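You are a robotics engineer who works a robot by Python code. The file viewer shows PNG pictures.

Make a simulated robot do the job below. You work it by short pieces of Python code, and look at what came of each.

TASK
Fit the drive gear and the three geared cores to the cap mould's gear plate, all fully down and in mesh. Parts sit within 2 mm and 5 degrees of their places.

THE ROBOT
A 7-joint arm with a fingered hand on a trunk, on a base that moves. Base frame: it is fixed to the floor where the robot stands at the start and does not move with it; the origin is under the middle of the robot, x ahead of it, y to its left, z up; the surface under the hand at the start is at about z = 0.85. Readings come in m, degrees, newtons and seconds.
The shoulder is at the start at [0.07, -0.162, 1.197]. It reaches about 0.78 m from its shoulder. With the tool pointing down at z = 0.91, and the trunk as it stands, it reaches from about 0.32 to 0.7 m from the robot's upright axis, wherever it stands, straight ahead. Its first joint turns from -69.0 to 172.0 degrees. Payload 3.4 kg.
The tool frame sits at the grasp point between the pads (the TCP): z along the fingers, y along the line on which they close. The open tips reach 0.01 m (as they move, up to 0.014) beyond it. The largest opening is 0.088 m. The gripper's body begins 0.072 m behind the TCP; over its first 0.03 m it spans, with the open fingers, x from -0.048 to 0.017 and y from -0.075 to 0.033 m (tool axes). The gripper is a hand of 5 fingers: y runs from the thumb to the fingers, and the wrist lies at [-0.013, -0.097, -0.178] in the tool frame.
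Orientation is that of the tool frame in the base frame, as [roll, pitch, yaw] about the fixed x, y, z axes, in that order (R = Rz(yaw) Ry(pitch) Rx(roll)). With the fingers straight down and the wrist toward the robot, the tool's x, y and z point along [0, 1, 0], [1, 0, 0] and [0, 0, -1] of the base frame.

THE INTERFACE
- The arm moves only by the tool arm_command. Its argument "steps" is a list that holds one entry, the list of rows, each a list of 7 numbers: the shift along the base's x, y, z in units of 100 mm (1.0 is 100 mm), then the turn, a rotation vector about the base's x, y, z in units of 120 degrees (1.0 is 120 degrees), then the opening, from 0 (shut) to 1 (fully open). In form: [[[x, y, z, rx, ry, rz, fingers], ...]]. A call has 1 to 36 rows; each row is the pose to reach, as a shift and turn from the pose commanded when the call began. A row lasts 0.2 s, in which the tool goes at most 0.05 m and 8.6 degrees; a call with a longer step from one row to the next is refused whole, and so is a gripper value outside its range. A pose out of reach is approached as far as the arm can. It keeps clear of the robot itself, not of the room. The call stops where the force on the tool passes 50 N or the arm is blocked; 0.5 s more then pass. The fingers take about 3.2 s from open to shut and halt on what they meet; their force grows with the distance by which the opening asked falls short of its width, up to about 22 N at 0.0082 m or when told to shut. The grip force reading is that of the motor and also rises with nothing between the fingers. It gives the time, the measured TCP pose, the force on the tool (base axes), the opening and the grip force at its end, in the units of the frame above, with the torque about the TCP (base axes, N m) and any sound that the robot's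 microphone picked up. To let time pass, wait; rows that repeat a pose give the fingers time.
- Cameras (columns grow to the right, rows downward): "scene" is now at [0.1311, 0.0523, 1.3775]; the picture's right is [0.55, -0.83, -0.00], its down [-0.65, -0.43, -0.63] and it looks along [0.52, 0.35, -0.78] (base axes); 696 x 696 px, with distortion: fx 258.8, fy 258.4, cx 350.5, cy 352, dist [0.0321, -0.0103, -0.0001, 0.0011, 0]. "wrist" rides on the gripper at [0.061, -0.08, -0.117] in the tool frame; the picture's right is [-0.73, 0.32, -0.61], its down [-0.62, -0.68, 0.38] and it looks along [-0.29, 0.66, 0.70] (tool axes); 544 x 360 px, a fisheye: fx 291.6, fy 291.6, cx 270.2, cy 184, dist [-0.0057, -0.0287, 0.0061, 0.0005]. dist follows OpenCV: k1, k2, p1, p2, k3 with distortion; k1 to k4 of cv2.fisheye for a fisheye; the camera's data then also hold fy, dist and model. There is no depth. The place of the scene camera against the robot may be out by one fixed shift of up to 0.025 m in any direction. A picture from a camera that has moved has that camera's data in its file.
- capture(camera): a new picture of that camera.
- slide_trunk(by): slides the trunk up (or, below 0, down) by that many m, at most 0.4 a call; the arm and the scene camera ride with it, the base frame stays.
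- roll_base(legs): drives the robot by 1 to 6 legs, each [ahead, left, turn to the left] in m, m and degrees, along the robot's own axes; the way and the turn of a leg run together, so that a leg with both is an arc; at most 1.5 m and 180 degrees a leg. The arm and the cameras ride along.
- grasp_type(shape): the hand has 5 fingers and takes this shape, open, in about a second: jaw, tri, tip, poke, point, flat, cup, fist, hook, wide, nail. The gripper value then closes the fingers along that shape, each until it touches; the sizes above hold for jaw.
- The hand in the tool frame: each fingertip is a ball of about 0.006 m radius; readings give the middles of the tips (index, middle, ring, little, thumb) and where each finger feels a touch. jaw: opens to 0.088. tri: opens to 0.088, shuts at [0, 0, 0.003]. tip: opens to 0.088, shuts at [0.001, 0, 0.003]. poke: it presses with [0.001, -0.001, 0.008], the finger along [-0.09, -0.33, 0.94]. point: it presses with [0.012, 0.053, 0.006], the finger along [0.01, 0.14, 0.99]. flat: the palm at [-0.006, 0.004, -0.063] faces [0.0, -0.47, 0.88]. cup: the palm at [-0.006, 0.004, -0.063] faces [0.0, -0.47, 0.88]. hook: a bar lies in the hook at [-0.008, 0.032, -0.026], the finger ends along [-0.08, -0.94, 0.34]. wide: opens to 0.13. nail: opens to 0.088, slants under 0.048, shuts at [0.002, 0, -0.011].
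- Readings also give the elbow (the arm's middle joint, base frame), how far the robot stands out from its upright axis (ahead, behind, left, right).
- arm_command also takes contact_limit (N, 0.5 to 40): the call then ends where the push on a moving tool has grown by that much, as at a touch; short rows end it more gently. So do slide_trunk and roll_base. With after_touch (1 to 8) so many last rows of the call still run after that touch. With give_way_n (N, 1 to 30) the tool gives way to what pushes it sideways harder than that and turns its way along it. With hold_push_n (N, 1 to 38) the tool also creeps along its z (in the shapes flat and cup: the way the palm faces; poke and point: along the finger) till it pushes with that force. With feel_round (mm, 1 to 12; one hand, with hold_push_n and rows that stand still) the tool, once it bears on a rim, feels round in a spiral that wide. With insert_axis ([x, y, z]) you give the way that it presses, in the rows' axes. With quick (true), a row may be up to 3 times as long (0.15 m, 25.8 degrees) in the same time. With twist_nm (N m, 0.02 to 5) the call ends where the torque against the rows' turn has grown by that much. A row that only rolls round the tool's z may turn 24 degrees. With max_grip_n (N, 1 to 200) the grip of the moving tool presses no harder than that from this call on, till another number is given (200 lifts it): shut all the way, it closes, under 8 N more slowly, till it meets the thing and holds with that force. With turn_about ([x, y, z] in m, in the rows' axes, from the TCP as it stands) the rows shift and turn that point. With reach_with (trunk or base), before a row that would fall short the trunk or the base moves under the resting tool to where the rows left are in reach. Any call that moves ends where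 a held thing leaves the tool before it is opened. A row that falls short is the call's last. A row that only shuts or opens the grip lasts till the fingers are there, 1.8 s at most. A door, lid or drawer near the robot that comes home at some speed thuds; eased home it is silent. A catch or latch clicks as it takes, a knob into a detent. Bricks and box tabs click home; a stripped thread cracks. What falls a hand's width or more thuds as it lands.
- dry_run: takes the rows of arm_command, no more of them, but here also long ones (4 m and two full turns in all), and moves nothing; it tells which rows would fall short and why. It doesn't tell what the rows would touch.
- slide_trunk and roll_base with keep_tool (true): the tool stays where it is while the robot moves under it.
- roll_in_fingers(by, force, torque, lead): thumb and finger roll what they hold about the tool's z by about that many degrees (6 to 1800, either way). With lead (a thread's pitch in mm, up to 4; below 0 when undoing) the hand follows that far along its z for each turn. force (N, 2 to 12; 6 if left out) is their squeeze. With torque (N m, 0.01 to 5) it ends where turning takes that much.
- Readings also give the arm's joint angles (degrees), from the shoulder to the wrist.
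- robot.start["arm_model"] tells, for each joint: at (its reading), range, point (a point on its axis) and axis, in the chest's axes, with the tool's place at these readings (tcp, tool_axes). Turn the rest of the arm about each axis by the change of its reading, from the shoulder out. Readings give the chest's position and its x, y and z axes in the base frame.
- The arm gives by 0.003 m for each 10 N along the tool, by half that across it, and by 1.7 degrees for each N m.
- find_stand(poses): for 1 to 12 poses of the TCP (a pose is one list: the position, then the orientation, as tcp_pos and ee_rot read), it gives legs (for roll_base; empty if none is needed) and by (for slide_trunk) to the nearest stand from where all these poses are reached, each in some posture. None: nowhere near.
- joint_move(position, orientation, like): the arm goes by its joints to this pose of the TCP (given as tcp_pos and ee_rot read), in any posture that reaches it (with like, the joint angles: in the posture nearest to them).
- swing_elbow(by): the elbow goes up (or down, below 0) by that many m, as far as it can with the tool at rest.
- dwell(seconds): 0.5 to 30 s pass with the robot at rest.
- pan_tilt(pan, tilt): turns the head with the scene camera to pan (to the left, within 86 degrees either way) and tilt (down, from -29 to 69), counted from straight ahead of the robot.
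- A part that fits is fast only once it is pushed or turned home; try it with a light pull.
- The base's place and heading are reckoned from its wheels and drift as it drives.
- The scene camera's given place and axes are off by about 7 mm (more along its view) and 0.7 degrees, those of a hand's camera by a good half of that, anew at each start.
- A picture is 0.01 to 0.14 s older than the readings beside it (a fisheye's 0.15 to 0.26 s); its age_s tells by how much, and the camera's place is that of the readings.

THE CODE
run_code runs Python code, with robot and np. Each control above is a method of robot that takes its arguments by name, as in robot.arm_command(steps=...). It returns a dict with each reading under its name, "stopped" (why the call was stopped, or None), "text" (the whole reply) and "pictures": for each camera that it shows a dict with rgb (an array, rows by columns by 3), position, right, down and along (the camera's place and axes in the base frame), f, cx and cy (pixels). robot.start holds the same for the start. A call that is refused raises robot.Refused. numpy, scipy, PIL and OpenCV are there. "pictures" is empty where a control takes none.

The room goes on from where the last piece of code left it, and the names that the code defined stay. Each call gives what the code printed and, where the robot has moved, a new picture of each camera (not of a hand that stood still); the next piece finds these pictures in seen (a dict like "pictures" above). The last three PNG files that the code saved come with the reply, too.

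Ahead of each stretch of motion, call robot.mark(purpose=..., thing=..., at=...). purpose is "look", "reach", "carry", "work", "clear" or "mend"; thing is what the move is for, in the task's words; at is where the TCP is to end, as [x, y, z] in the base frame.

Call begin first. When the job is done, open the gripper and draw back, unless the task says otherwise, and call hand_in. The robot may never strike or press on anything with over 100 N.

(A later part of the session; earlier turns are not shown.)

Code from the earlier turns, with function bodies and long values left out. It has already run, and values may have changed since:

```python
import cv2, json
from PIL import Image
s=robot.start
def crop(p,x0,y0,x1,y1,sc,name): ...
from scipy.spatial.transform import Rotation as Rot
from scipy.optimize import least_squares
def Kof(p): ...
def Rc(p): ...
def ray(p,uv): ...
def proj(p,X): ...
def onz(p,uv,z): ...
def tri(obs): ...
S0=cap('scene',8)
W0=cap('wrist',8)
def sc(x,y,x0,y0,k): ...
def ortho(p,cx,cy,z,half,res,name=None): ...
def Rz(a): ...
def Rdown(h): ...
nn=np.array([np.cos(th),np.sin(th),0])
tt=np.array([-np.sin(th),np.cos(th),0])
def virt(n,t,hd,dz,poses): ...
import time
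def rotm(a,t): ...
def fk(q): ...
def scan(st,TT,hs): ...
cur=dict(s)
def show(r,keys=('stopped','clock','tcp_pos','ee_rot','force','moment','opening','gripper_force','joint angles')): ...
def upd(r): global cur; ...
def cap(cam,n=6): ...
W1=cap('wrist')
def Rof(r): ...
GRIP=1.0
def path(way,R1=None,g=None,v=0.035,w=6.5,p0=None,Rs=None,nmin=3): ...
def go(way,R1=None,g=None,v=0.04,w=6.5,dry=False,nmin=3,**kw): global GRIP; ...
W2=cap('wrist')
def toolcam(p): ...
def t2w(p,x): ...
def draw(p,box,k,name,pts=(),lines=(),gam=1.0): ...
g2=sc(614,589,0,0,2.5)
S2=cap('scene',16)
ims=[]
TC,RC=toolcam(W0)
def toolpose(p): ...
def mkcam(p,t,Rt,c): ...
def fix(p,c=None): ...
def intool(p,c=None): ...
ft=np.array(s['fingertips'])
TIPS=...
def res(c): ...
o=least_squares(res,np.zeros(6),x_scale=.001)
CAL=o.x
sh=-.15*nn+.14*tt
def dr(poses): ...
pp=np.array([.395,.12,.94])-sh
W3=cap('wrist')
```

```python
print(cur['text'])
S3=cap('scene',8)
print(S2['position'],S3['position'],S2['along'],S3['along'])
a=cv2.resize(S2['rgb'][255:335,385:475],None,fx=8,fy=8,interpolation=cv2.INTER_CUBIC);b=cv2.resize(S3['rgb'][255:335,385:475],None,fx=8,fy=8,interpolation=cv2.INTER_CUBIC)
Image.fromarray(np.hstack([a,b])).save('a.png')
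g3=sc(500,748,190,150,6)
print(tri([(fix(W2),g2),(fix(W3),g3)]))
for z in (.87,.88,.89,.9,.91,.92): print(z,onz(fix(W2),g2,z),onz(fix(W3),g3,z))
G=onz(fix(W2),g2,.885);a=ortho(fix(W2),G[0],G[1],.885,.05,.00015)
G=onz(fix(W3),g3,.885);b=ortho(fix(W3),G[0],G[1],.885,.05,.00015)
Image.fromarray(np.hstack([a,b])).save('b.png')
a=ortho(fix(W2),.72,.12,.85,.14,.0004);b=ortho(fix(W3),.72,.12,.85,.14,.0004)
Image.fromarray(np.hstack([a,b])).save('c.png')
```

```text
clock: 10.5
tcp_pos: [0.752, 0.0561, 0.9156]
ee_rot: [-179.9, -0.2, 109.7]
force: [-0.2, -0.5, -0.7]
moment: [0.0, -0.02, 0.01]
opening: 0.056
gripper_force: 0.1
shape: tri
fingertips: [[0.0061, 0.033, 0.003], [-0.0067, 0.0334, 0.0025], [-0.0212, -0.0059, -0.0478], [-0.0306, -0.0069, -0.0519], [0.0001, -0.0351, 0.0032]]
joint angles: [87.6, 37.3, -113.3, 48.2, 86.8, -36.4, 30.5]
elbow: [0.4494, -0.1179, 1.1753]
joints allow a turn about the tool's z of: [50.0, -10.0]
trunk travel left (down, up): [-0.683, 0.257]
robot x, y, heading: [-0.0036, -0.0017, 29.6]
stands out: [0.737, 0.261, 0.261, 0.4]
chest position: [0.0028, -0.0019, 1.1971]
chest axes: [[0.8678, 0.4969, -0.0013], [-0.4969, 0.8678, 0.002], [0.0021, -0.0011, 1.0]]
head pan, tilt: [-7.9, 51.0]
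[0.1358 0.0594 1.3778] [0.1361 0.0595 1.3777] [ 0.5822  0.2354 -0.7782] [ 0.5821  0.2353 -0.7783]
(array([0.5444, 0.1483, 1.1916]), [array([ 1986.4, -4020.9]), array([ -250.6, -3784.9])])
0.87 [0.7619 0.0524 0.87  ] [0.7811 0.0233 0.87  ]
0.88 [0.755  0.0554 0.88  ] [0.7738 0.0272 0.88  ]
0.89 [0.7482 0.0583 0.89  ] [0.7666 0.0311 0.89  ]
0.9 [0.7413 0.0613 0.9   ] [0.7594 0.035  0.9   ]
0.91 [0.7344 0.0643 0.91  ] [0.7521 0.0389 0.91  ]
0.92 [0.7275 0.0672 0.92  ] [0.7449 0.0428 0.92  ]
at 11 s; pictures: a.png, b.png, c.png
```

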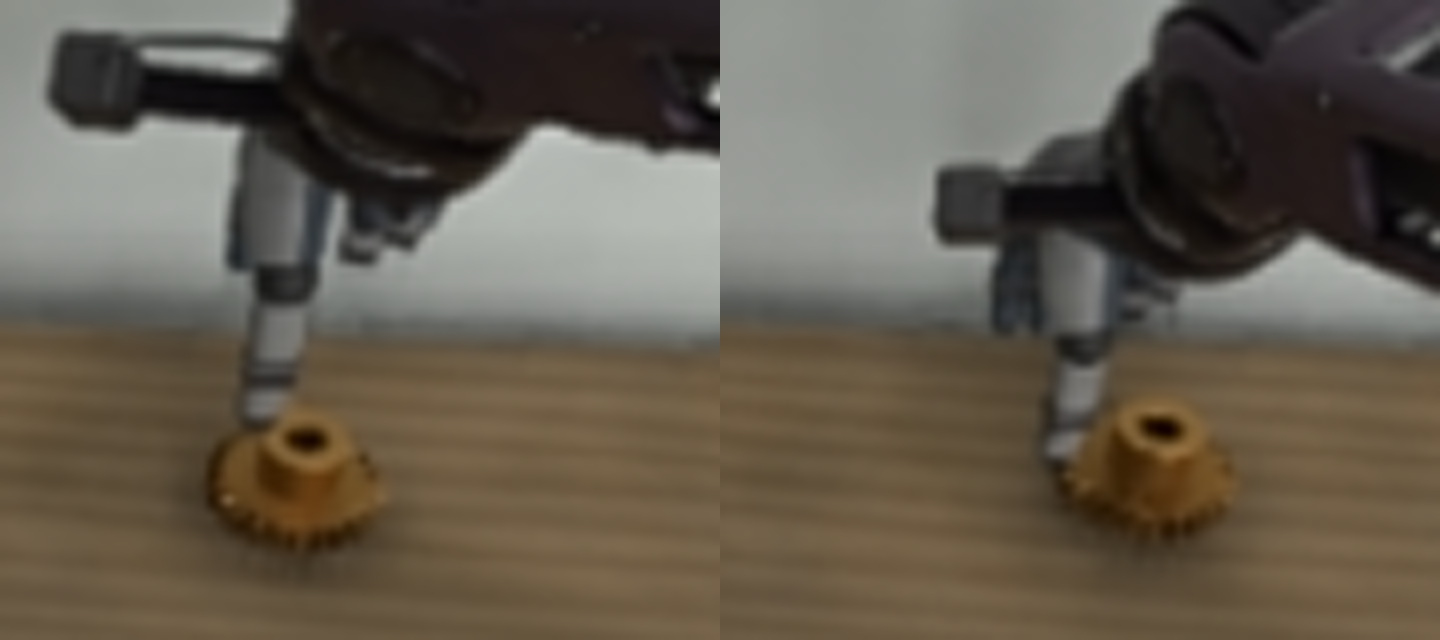

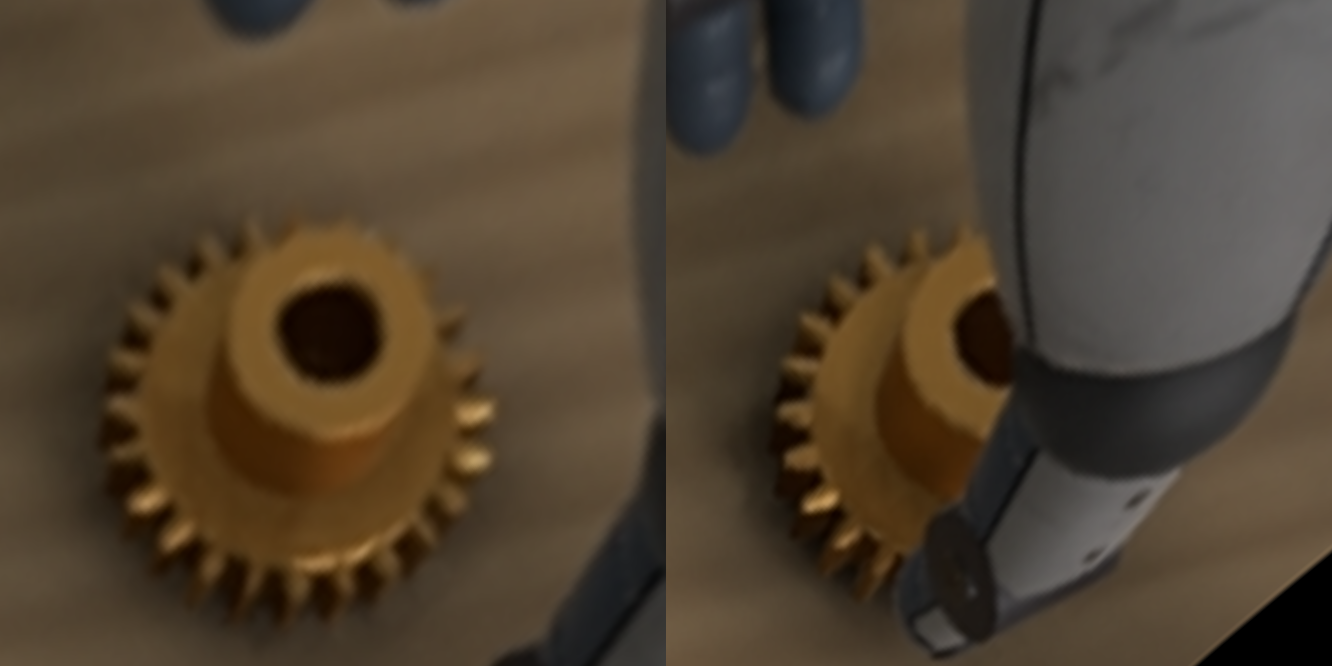

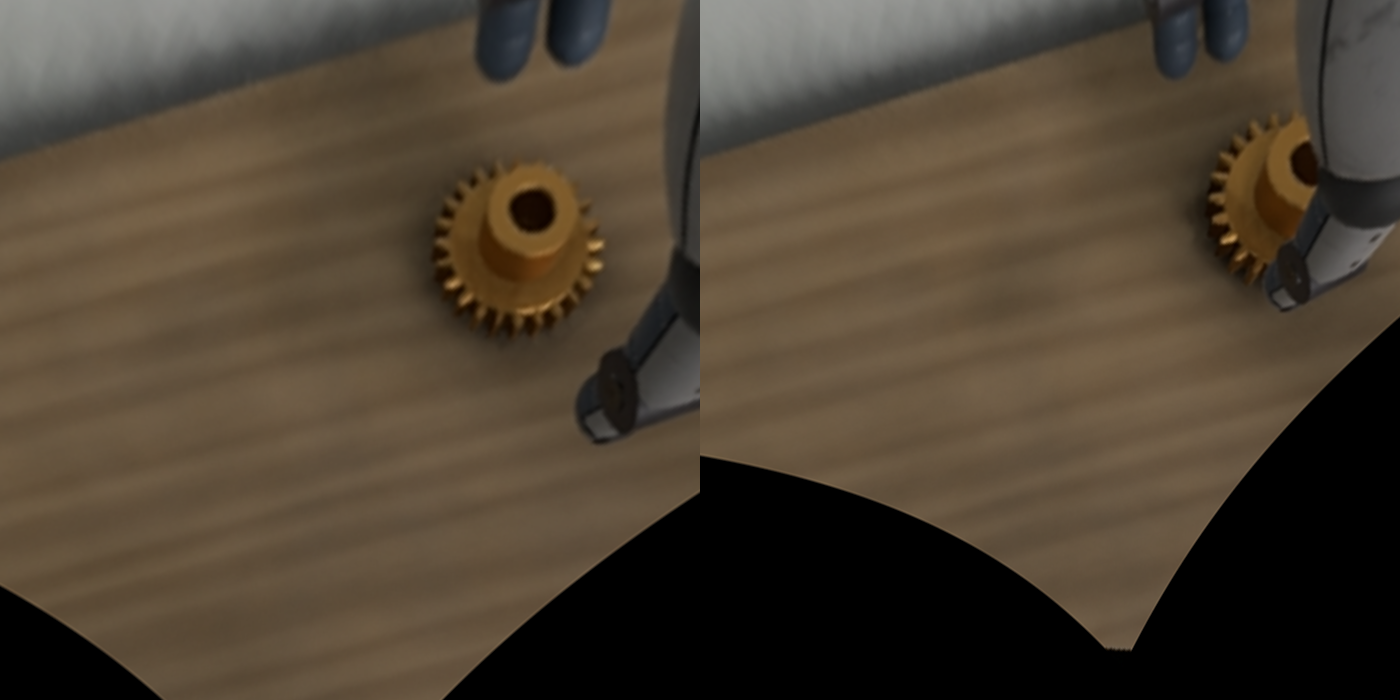

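```python
from scipy.ndimage import map_coordinates, gaussian_filter
def samp(p,uv,key='f32'):
    uv=np.asarray(uv); im=p[key]
    return np.stack([map_coordinates(im[...,c],[uv[...,1],uv[...,0]],order=3,mode='nearest') for c in range(3)],-1)
def circ(c,r,a0=0,a1=360,n=60):
    a=np.radians(np.linspace(a0,a1,n)); return np.array(c)+r*np.c_[np.cos(a),np.sin(a),0*a]
def edges(p,X,rng=2.5,ch=None,sign=0):
    uv=proj(p,X); t=np.gradient(uv,axis=0); t/=np.linalg.norm(t,axis=1)[:,None]; nrm=np.c_[-t[:,1],t[:,0]]
    ss=np.arange(-rng-.5,rng+.51,.1); I=samp(p,uv[:,None]+ss[None,:,None]*nrm[:,None])
    D=I[:,10:]-I[:,:-10]
    g=np.linalg.norm(D,axis=2) if ch is None else (np.abs(D@ch) if sign==0 else sign*(D@ch))
    k=g.argmax(1); return uv+ss[5:-5][k][:,None]*nrm,g.max(1)
def fitc(P):
    o=least_squares(lambda x:np.hypot(P[:,0]-x[0],P[:,1]-x[1])-x[2],[*P[:,:2].mean(0),.015],loss='soft_l1',f_scale=.0002,x_scale=.001); return o.x,np.std(o.fun)
W3b=cap('wrist');print('still',np.abs(W3b['f32']-W3['f32'])[230:300,210:290].mean())
A,B=fix(W2),fix(W3)
# table height by the wood's texture
gx,gy=np.meshgrid(np.arange(.68,.78,.001),np.arange(.11,.24,.001))
for z in np.arange(.835,.866,.005):
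    X=np.c_[gx.ravel(),gy.ravel(),np.full(gx.size,z)]
    v=[samp(p,proj(p,X)).sum(-1).reshape(gx.shape) for p in (A,B)]
    v=[gaussian_filter(x,1)-gaussian_filter(x,8) for x in v]
    print(round(z,3),np.corrcoef(v[0].ravel(),v[1].ravel())[0,1].round(3))
z=.878
for p,g,arc,arc2,arc3 in [(A,g2,(70,240),(70,330),(40,270)),(B,g3,(60,150),(60,150),(25,160))]:
    c=onz(p,g,z)
    for nm,r,ar,zz in (('hub',.0158,arc,z),('bore',.0078,arc2,z),('root',.0265,arc3,z-.02)):
        x=[c[0],c[1],r]
        for it in range(3):
            e,w=edges(p,circ([x[0],x[1],zz],x[2],*ar),2); x,sd=fitc(onz(p,e,zz))
        print(nm,x,sd)
for h in (0,10,20): go([[.774,.027,.905],[.774,.027,.871]],Rdown(h),dry=True)
```

```text
still 1.3336308
0.835 0.947
0.84 0.94
0.845 0.918
0.85 0.882
0.855 0.83
0.86 0.769
0.865 0.704
hub [0.7558 0.0552 0.0157] 0.00020748824525524128
bore [0.7567 0.0551 0.0082] 0.00015313438141756526
root [0.7576 0.0547 0.0274] 0.0009837488919081936
hub [0.7739 0.0281 0.0133] 0.0002155963329145736
bore [0.7751 0.0256 0.0079] 7.998730078507699e-05
root [0.7758 0.0237 0.028 ] 0.0006107621483577958
DRY 5 every row is in reach
DRY 3 every row is in reach
DRY 3 every row is in reach
at 11 s; pictures: scene, wrist
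```

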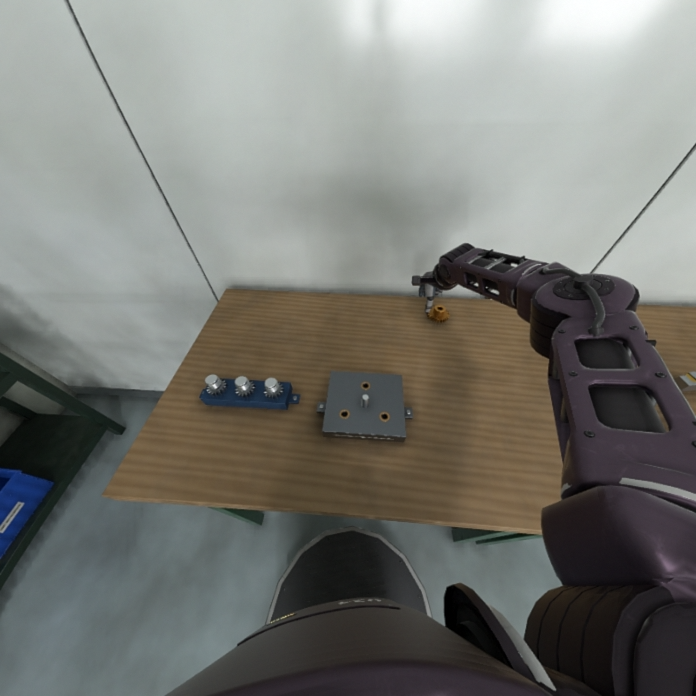

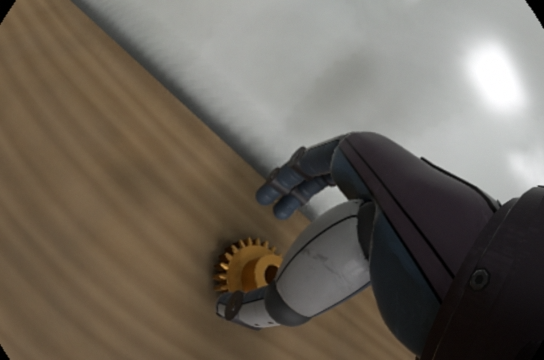

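```python
def now():
    p=robot.capture(camera='wrist')['pictures']['wrist']; t,R=toolpose(p); return t,Rot.from_matrix(R)
def go(way,R1=None,g=None,v=0.04,w=6.5,dry=False,nmin=3,**kw):
    global GRIP
    p0,Rs=now()
    rows=path(way,R1,g,v,w,p0,Rs,nmin=nmin)
    d=robot.dry_run(steps=[rows])['text'].split('\n')[0]
    if dry or not d.startswith('every'):
        print('DRY',len(rows),d); return None
    r=upd(robot.arm_command(steps=[rows],**kw)); GRIP=rows[-1][6]; show(r); return r
def look(n=6):
    time.sleep(.4); p=cap('wrist',n); t,R=toolpose(p); print('rest',t,Rot.from_matrix(R).as_euler('xyz',degrees=True).round(2)); return p
robot.mark(purpose='reach',thing='drive gear',at=[.773,.027,.874])
go([[.771,.027,.903]],Rdown(10),v=0.02)
W4=look()
draw(W4,(190,150,340,330),6,'a.png',[proj(intool(W4),x) for x in W4['tips'][[0,1,4]]],gam=.7)
```

```text
{'stopped': None, 'clock': 11.6, 'tcp_pos': [0.7715, 0.0239, 0.9044], 'ee_rot': [179.8, -0.1, 99.9], 'force': [-0.7, -0.2, -0.6], 'moment': [0.01, 0.03, 0.0], 'opening': 0.056, 'gripper_force': 0.1, 'joint angles': [84.9, 35.6, -113.0, 39.8, 85.9, -37.1, 35.6]}
rest [0.7711 0.0267 0.9036] [179.69  -0.07 100.03]
at 12 s; pictures: scene, wrist, a.png
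```

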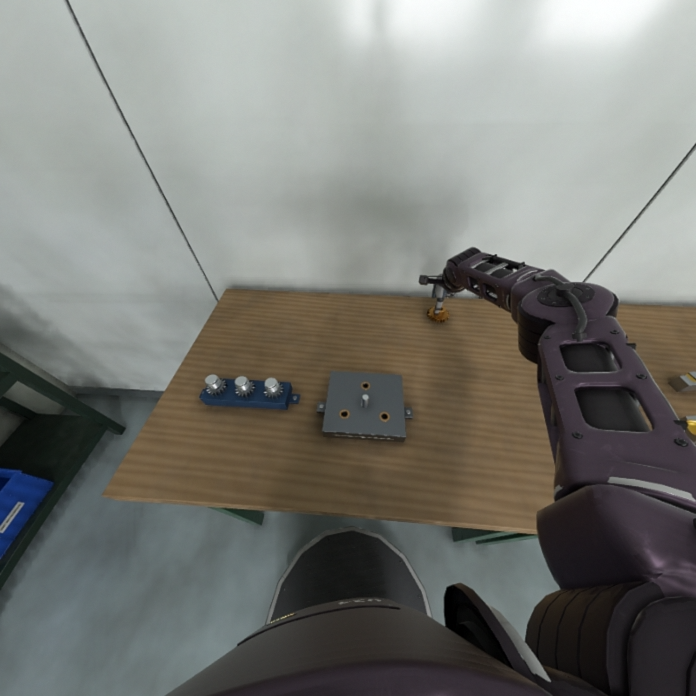

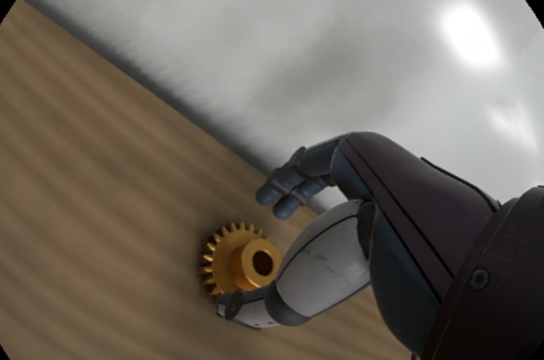

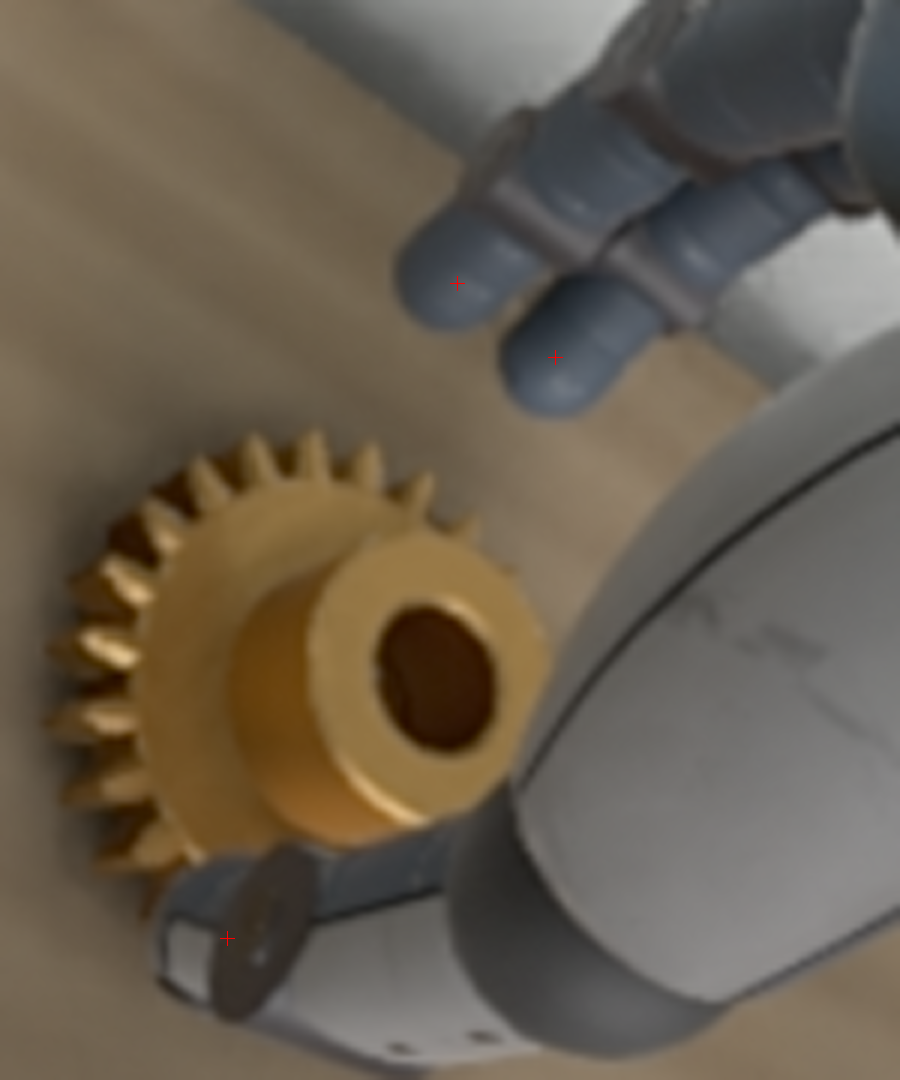

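```python
W4=look(20)
C=fix(W4); g4=sc(437,678,190,150,6)
def orthof(p,c,half,res,gam=1.,gain=1.):
    n=int(round(2*half/res)); g=(np.arange(n)-(n-1)/2)*res
    X=c[0]-g[:,None]+0*g[None,:]; Y=c[1]-g[None,:]+0*g[:,None]
    uv=proj(p,np.c_[X.ravel(),Y.ravel(),np.full(X.size,c[2])]).astype(np.float32)
    im=cv2.remap(p['f32'],uv[:,0].reshape(n,n),uv[:,1].reshape(n,n),cv2.INTER_CUBIC)
    return np.clip(255*(np.clip(im*gain,0,255)/255)**gam,0,255).astype(np.uint8)
def fitcirc(p,c,r,arc,rng=2,it=3,**kw):
    x=[c[0],c[1],r]
    for i in range(it):
        e,w=edges(p,circ([x[0],x[1],c[2]],x[2],*arc),rng,**kw); x,sd=fitc(onz(p,e,c[2]))
    return x,sd,e
z=.88
c=onz(C,g4,z); xh,sd,eh=fitcirc(C,c,.015,(-60,150)); print(c,xh,sd)
xb,sd,eb=fitcirc(C,c,.0075,(0,354)); print(xb,sd)
Pb=onz(C,eb,z)[:,:2]-xh[:2]; print(np.c_[np.degrees(np.arctan2(Pb[:,1],Pb[:,0])).round(),np.hypot(*Pb.T)*1000].round(2)[::2].tolist())
_,_,eb3=fitcirc(B,onz(B,g3,z),.0078,(50,150)); _,_,eh3=fitcirc(B,onz(B,g3,z),.015,(60,150))
for zz in np.arange(.868,.895,.004):
    xa,_=fitc(onz(C,eb,zz)); xo,_=fitc(onz(C,eh,zz)); P=onz(B,eb3,zz);Q=onz(B,eh3,zz)
    print(round(zz,3),xo,np.mean(np.hypot(*(P[:,:2]-xa[:2]).T)-xa[2]).round(5),np.mean(np.hypot(*(Q[:,:2]-xo[:2]).T)-xo[2]).round(5))
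for dz in (.016,.018,.02,.022): print(dz,fitcirc(C,[xh[0],xh[1],z-dz],.026,(25,190),ch=np.array([1,1,0.]))[:2])
Image.fromarray(np.hstack([orthof(C,c,.02,.00006,.5,1.5),orthof(A,onz(A,g2,z),.02,.00006,.5,1.5)])).save('a.png')
Image.fromarray(orthof(C,[xh[0],xh[1],z-.02],.045,.0001,.7)).save('b.png')
```

```text
rest [0.7711 0.0267 0.9036] [179.69  -0.07 100.03]
[0.7819 0.0089 0.88  ] [0.7818 0.0087 0.0159] 0.0004907933287757598
[0.7818 0.0089 0.008 ] 0.0001814005160353721
[[1.0, 7.81], [13.0, 7.93], [26.0, 7.83], [37.0, 8.07], [49.0, 8.1], [61.0, 8.37], [73.0, 8.39], [84.0, 8.4], [96.0, 8.35], [108.0, 8.07], [119.0, 8.13], [131.0, 7.74], [143.0, 7.93], [155.0, 7.97], [167.0, 7.87], [179.0, 7.83], [-169.0, 7.8], [-157.0, 7.97], [-145.0, 7.87], [-133.0, 8.09], [-121.0, 8.01], [-108.0, 8.26], [-97.0, 7.59], [-84.0, 7.93], [-72.0, 7.87], [-59.0, 7.73], [-47.0, 7.75], [-35.0, 8.03], [-23.0, 7.81], [-10.0, 7.68]]
0.868 [0.7897 0.0035 0.0173] 0.01836 0.01845
0.872 [0.7871 0.0052 0.0168] 0.01833 0.01844
0.876 [0.7845 0.0069 0.0164] 0.01831 0.01843
0.88 [0.7818 0.0087 0.0159] 0.01829 0.01842
0.884 [0.7792 0.0104 0.0155] 0.01828 0.01842
0.888 [0.7766 0.0122 0.0151] 0.01827 0.01843
0.892 [0.7739 0.0139 0.0146] 0.01826 0.01843
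0.016 (array([0.7811, 0.0094, 0.0265]), np.float64(0.0006496446185682474))
0.018 (array([0.7823, 0.0084, 0.0271]), np.float64(0.0006581395444546517))
0.02 (array([0.7834, 0.0077, 0.0273]), np.float64(0.0006489095868586784))
0.022 (array([0.7847, 0.0068, 0.0278]), np.float64(0.0006612751273107455))
at 12 s; pictures: a.png, b.png
```

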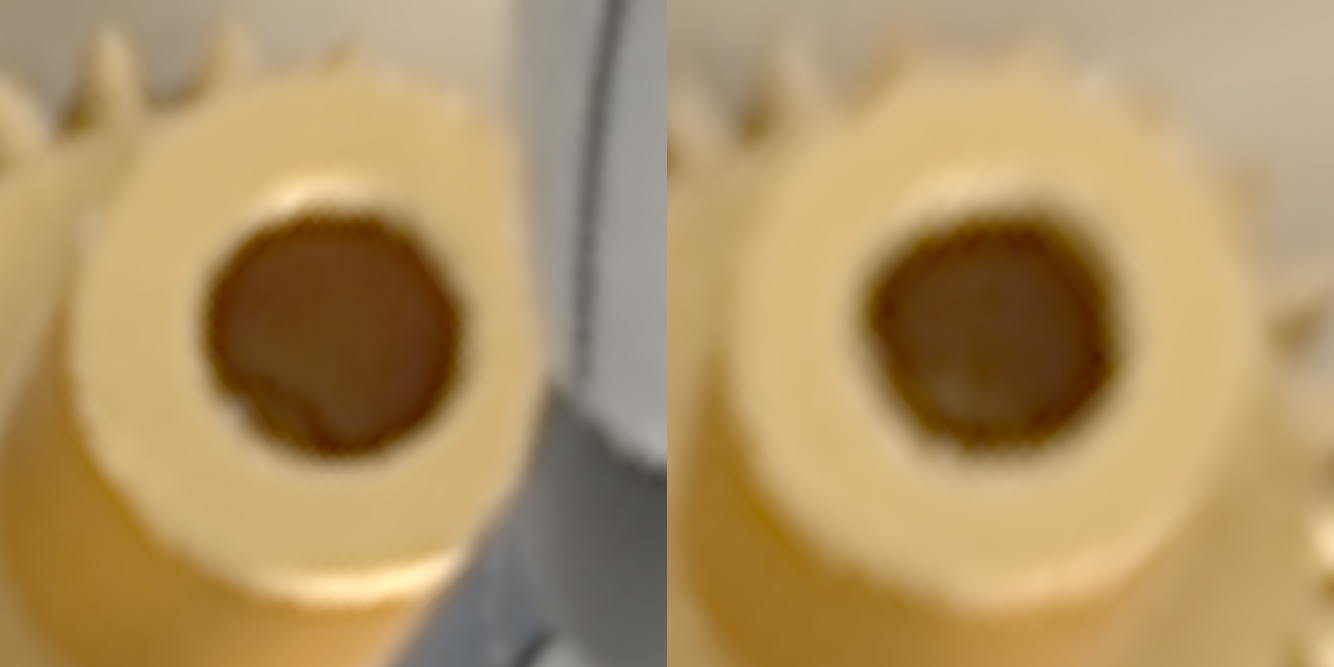

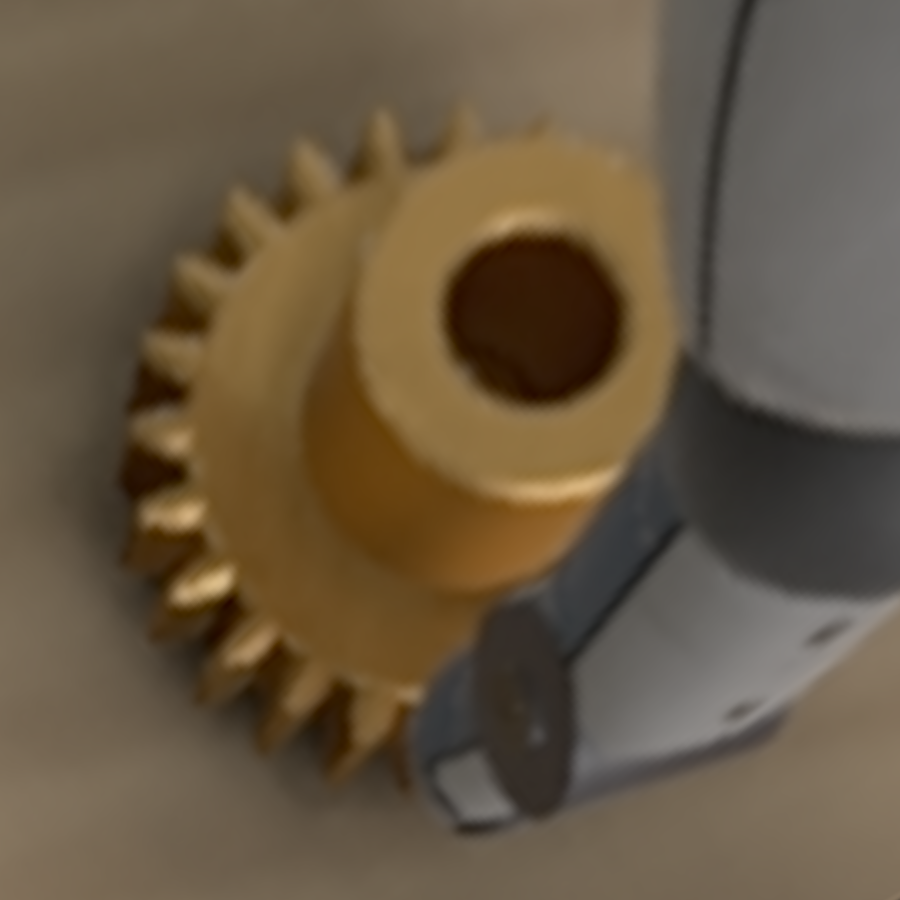

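```python
S4=cap('scene',8)
print([ (p['age_s']) for p in (W2,W3,W3b,W4,S2,S3,S4)])
ims=[]
for S,W in ((S2,W2),(S3,W3),(S4,W4)):
    Wf=fix(W); th_=Wf['T']+Wf['Rt']@W['tips'][4]
    print('thumb',th_,proj(S,th_),'cam',proj(S,Wf['position']))
    ims.append(cv2.resize(S['rgb'][270:330,405:460],None,fx=9,fy=9,interpolation=cv2.INTER_CUBIC))
Image.fromarray(np.hstack(ims)).save('a.png')
for X in (onz(A,g2,.88),onz(B,g3,.88),onz(C,g4,.88)): print(X,proj(S4,X))
a=ortho(fix(W2),.74,.1,.85,.14,.00055);b=ortho(fix(W3),.74,.1,.85,.14,.00055);c_=ortho(fix(W4),.74,.1,.85,.14,.00055)
Image.fromarray(np.hstack([a,b,c_])).save('c.png')
print(robot.capture(camera='wrist')['text'])
```

```text
[0.211, 0.22, 0.22, 0.22, 0.025, 0.034, 0.034]
thumb [0.6499 0.0695 0.9769] [428.0454 300.1248] cam [411.6558 258.3563]
thumb [0.7176 0.0462 0.9123] [436.2744 305.7996] cam [427.0327 274.1979]
thumb [0.7365 0.0207 0.9002] [445.7905 307.1711] cam [435.3644 274.0726]
[0.755  0.0554 0.88  ] [432.4788 305.5575]
[0.7738 0.0272 0.88  ] [443.5953 303.9015]
[0.7819 0.0089 0.88  ] [450.5157 303.6977]
taken
at 12 s; pictures: a.png, c.png
```

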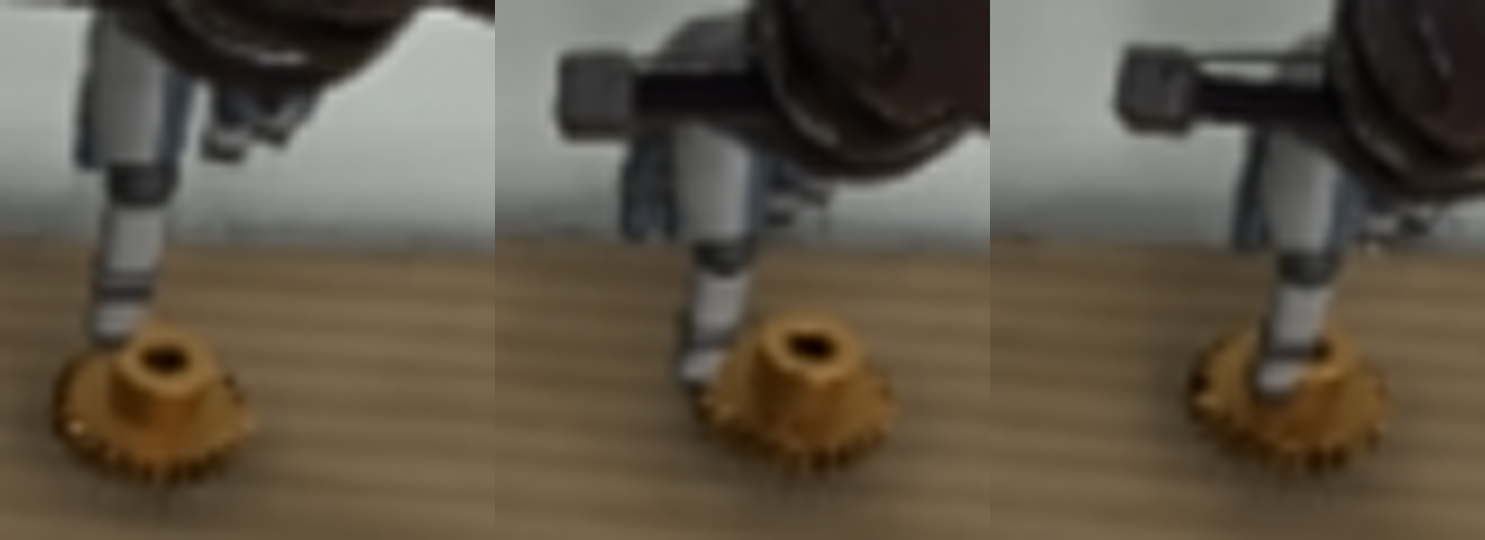

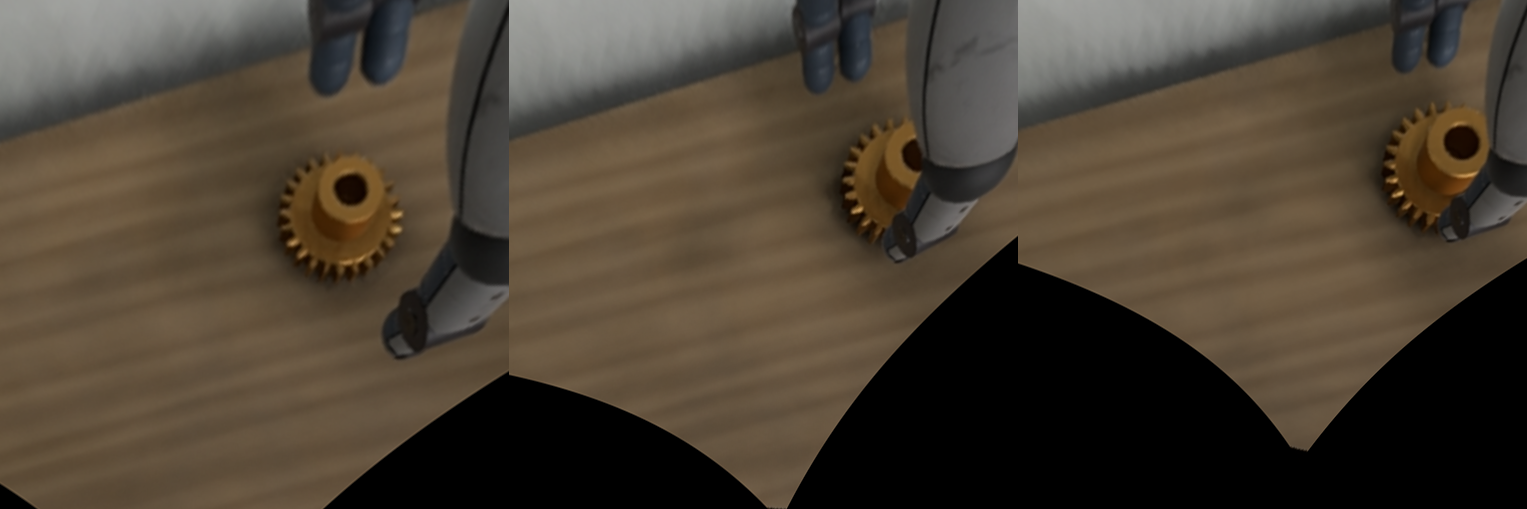

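```python
print(cur['pictures'].keys())
r=upd(robot.dwell(seconds=.5)); show(r); print(r['chest position'],r['chest axes'])
W5=look(12); D=fix(W5)
c=onz(D,g4,z); xb,sd,eb=fitcirc(D,c,.0078,(0,354),rng=6); xb,sd,eb=fitcirc(D,[*xb[:2],z],.0078,(0,354)); print(xb,sd,proj(S4,[*xb[:2],z]))
a=ortho(fix(W2),.74,.1,.85,.14,.00055);b=ortho(fix(W4),.74,.1,.85,.14,.00055);c_=ortho(fix(W5),.74,.1,.85,.14,.00055)
Image.fromarray(np.hstack([a,b,c_])).save('c.png')
```

```text
dict_keys([])
{'stopped': None, 'clock': 12.1, 'tcp_pos': [0.7714, 0.0243, 0.9044], 'ee_rot': [179.8, 0.0, 100.0], 'force': [1.0, -0.2, -0.6], 'moment': [0.01, 0.03, -0.03], 'opening': 0.056, 'gripper_force': 0.0, 'joint angles': [84.9, 35.5, -113.1, 39.9, 85.8, -37.1, 35.7]}
[0.0027, -0.0019, 1.1971] [[0.8678, 0.4969, -0.0012], [-0.4969, 0.8678, 0.002], [0.002, -0.0011, 1.0]]
rest [0.771  0.0271 0.9037] [179.67   0.01 100.08]
[0.7806 0.0121 0.008 ] 0.0001780888374342611 [449.3144 303.7237]
at 12 s; pictures: scene, wrist, c.png
```

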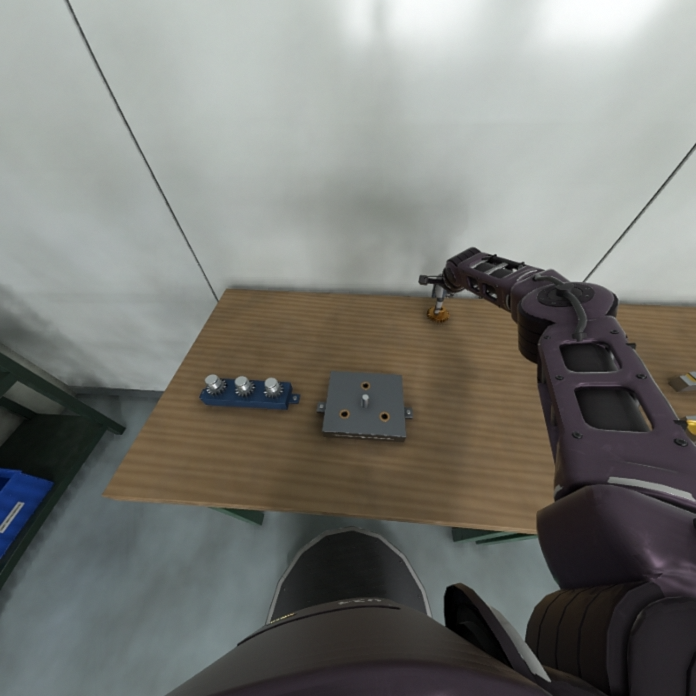

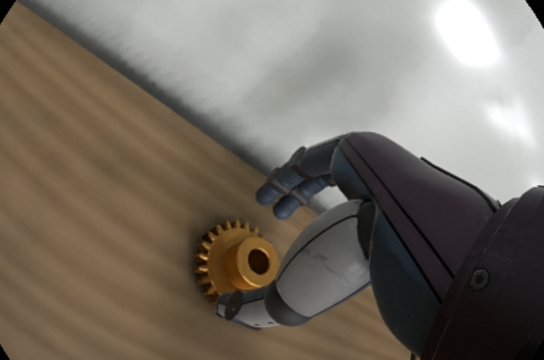

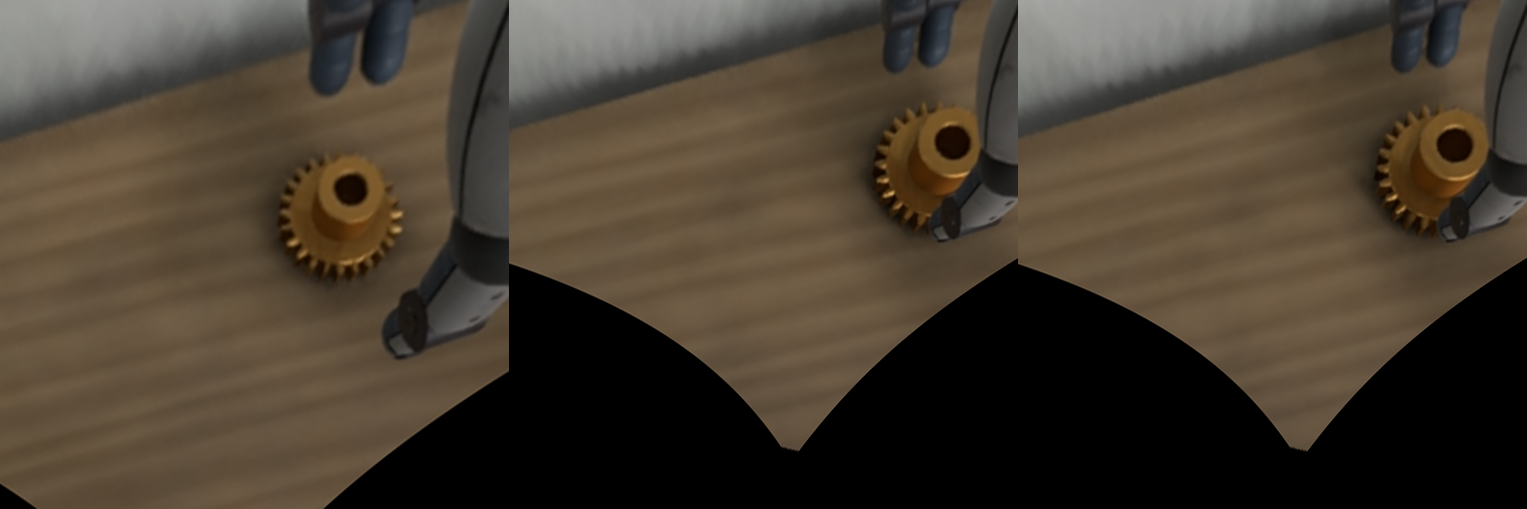

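```python
def go(way,R1=None,g=None,v=0.04,w=6.5,dry=False,nmin=3,settle=2,**kw):
    global GRIP
    p0,Rs=now()
    rows=path(way,R1,g,v,w,p0,Rs,nmin=nmin)
    rows=(rows+[rows[-1]]*settle)[:36]
    d=robot.dry_run(steps=[rows])['text'].split('\n')[0]
    if dry or not d.startswith('every'):
        print('DRY',len(rows),d); return None
    r=upd(robot.arm_command(steps=[rows],**kw)); GRIP=rows[-1][6]; show(r); return r
robot.mark(purpose='reach',thing='drive gear',at=[.780,.012,.876])
r=go([[.7795,.0128,.893],[.780,.012,.876]],Rdown(10),g=.52,v=0.012,settle=3,contact_limit=5)
if r:
    W6=look(8);E=fix(W6)
    draw(W6,(190,150,340,330),6,'a.png',[proj(intool(W6),x) for x in W6['tips'][[0,1,4]]],[proj(E,circ([.7806,.0121,.88],.016)),proj(E,circ([.7806,.0121,.863],.0268))],gam=.7)
```

```text
{'stopped': None, 'clock': 14.4, 'tcp_pos': [0.7809, 0.0096, 0.8747], 'ee_rot': [-179.4, 0.0, 99.9], 'force': [-0.1, 1.2, 0.3], 'moment': [0.0, 0.0, -0.01], 'opening': 0.0459, 'gripper_force': 0.0, 'joint angles': [77.2, 29.2, -104.4, 20.8, 95.2, -36.6, 16.7]}
rest [0.7805 0.0107 0.8748] [-179.49    0.12  100.14]
at 14 s; pictures: scene, wrist, a.png
```

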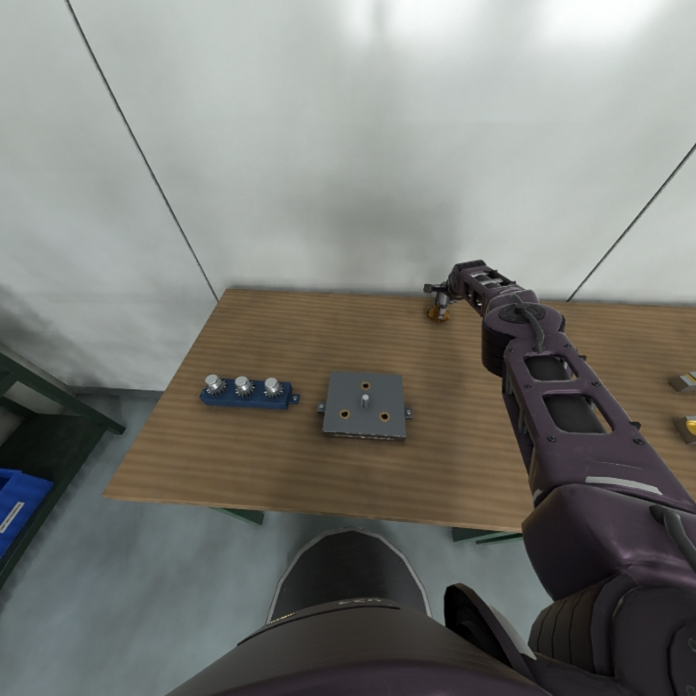

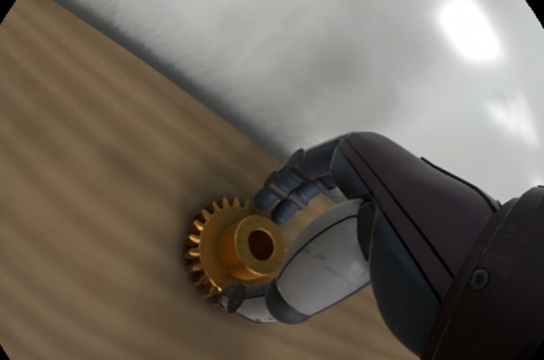

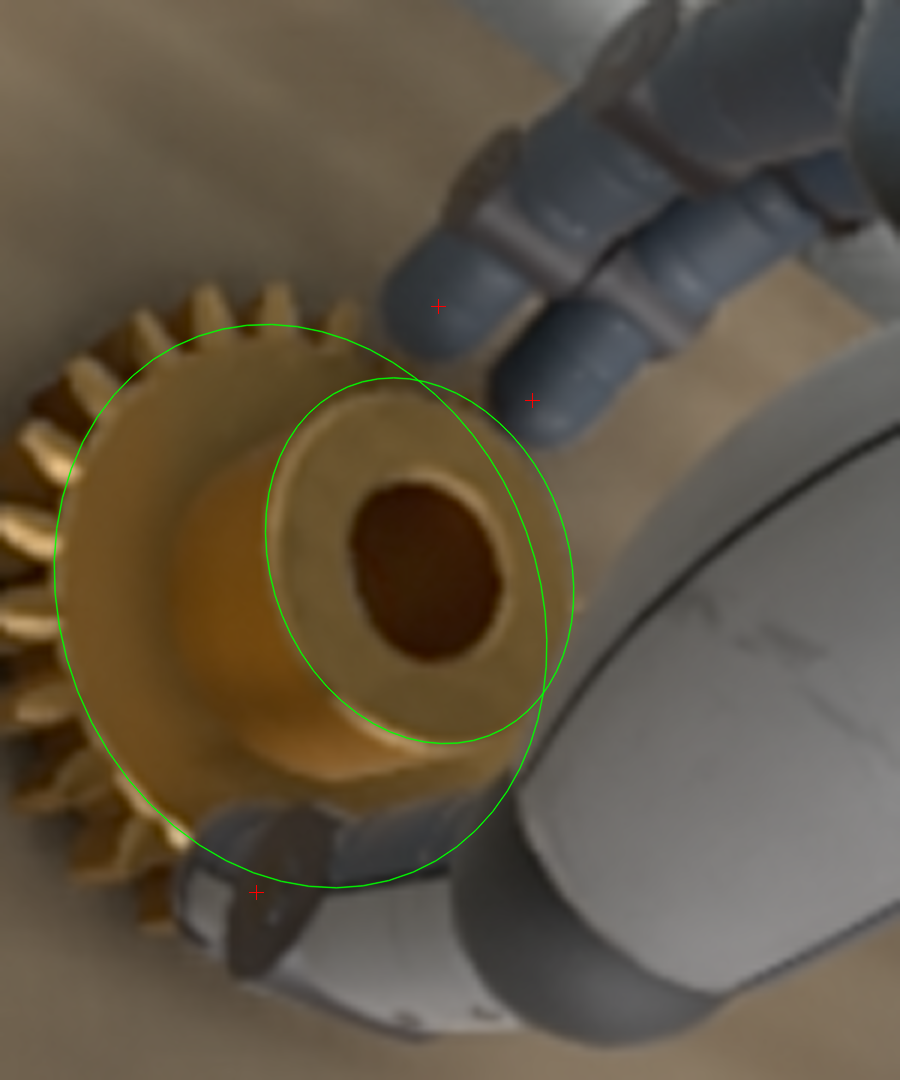

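```python
xb6,sd,eb6=fitcirc(E,[.7806,.0121,.88],.008,(0,354),rng=3);print(xb6,sd)
print(tri([(D,proj(D,[*xb[:2],.88])),(E,proj(E,[*xb6[:2],.88]))]))
def rows_cmd(rows,**kw):
    global GRIP
    rows=[[float(x) for x in r] for r in rows]
    r=upd(robot.arm_command(steps=[rows],**kw)); GRIP=rows[-1][6]; return r
r=rows_cmd([[0,0,0,0,0,0,.2]]*3,max_grip_n=20); print(r['text'])
W7=look(8);F=fix(W7)
draw(W7,(170,150,340,330),6,'a.png',[proj(intool(W7),x) for x in W7['tips'][[0,1,4]]],gam=.7)
```

```text
[0.7796 0.0116 0.008 ] 0.00016600042323249446
(array([0.7925, 0.0045, 0.8615]), [array([-0., -0.]), array([0.1, 0. ])])
clock: 16.8
tcp_pos: [0.7809, 0.01, 0.875]
ee_rot: [-179.5, 0.0, 99.9]
force: [0.1, 0.2, -0.3]
mean force: [0.24, 0.37, -0.06]
moment: [0.0, -0.03, -0.01]
opening: 0.0236
gripper_force: 15.6
shape: tri
fingertips: [[0.0071, 0.0178, 0.0021], [-0.0067, 0.0173, 0.0037], [-0.0211, -0.0049, -0.0533], [-0.0309, -0.0051, -0.059], [0.0, -0.0194, 0.0025]]
touch: [[0.006, 0.0156, 0.0025], [-0.0067, 0.015, 0.0031], -, -, [0.0014, -0.0149, 0.0018]]
joint angles: [77.7, 30.4, -105.5, 23.4, 94.0, -36.2, 19.1]
elbow: [0.4418, -0.0804, 1.1292]
joints allow a turn about the tool's z of: [20.0, 0.0]
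trunk travel left (down, up): [-0.683, 0.257]
robot x, y, heading: [-0.0036, -0.0017, 29.6]
stands out: [0.729, 0.261, 0.261, 0.436]
chest position: [0.0033, -0.0015, 1.1966]
chest axes: [[0.8678, 0.4969, -0.0016], [-0.4969, 0.8678, 0.0021], [0.0024, -0.0011, 1.0]]
head pan, tilt: [-7.9, 51.0]
rest [0.7801 0.0106 0.8749] [-179.59    0.06   99.97]
at 17 s; pictures: scene, wrist, a.png
```

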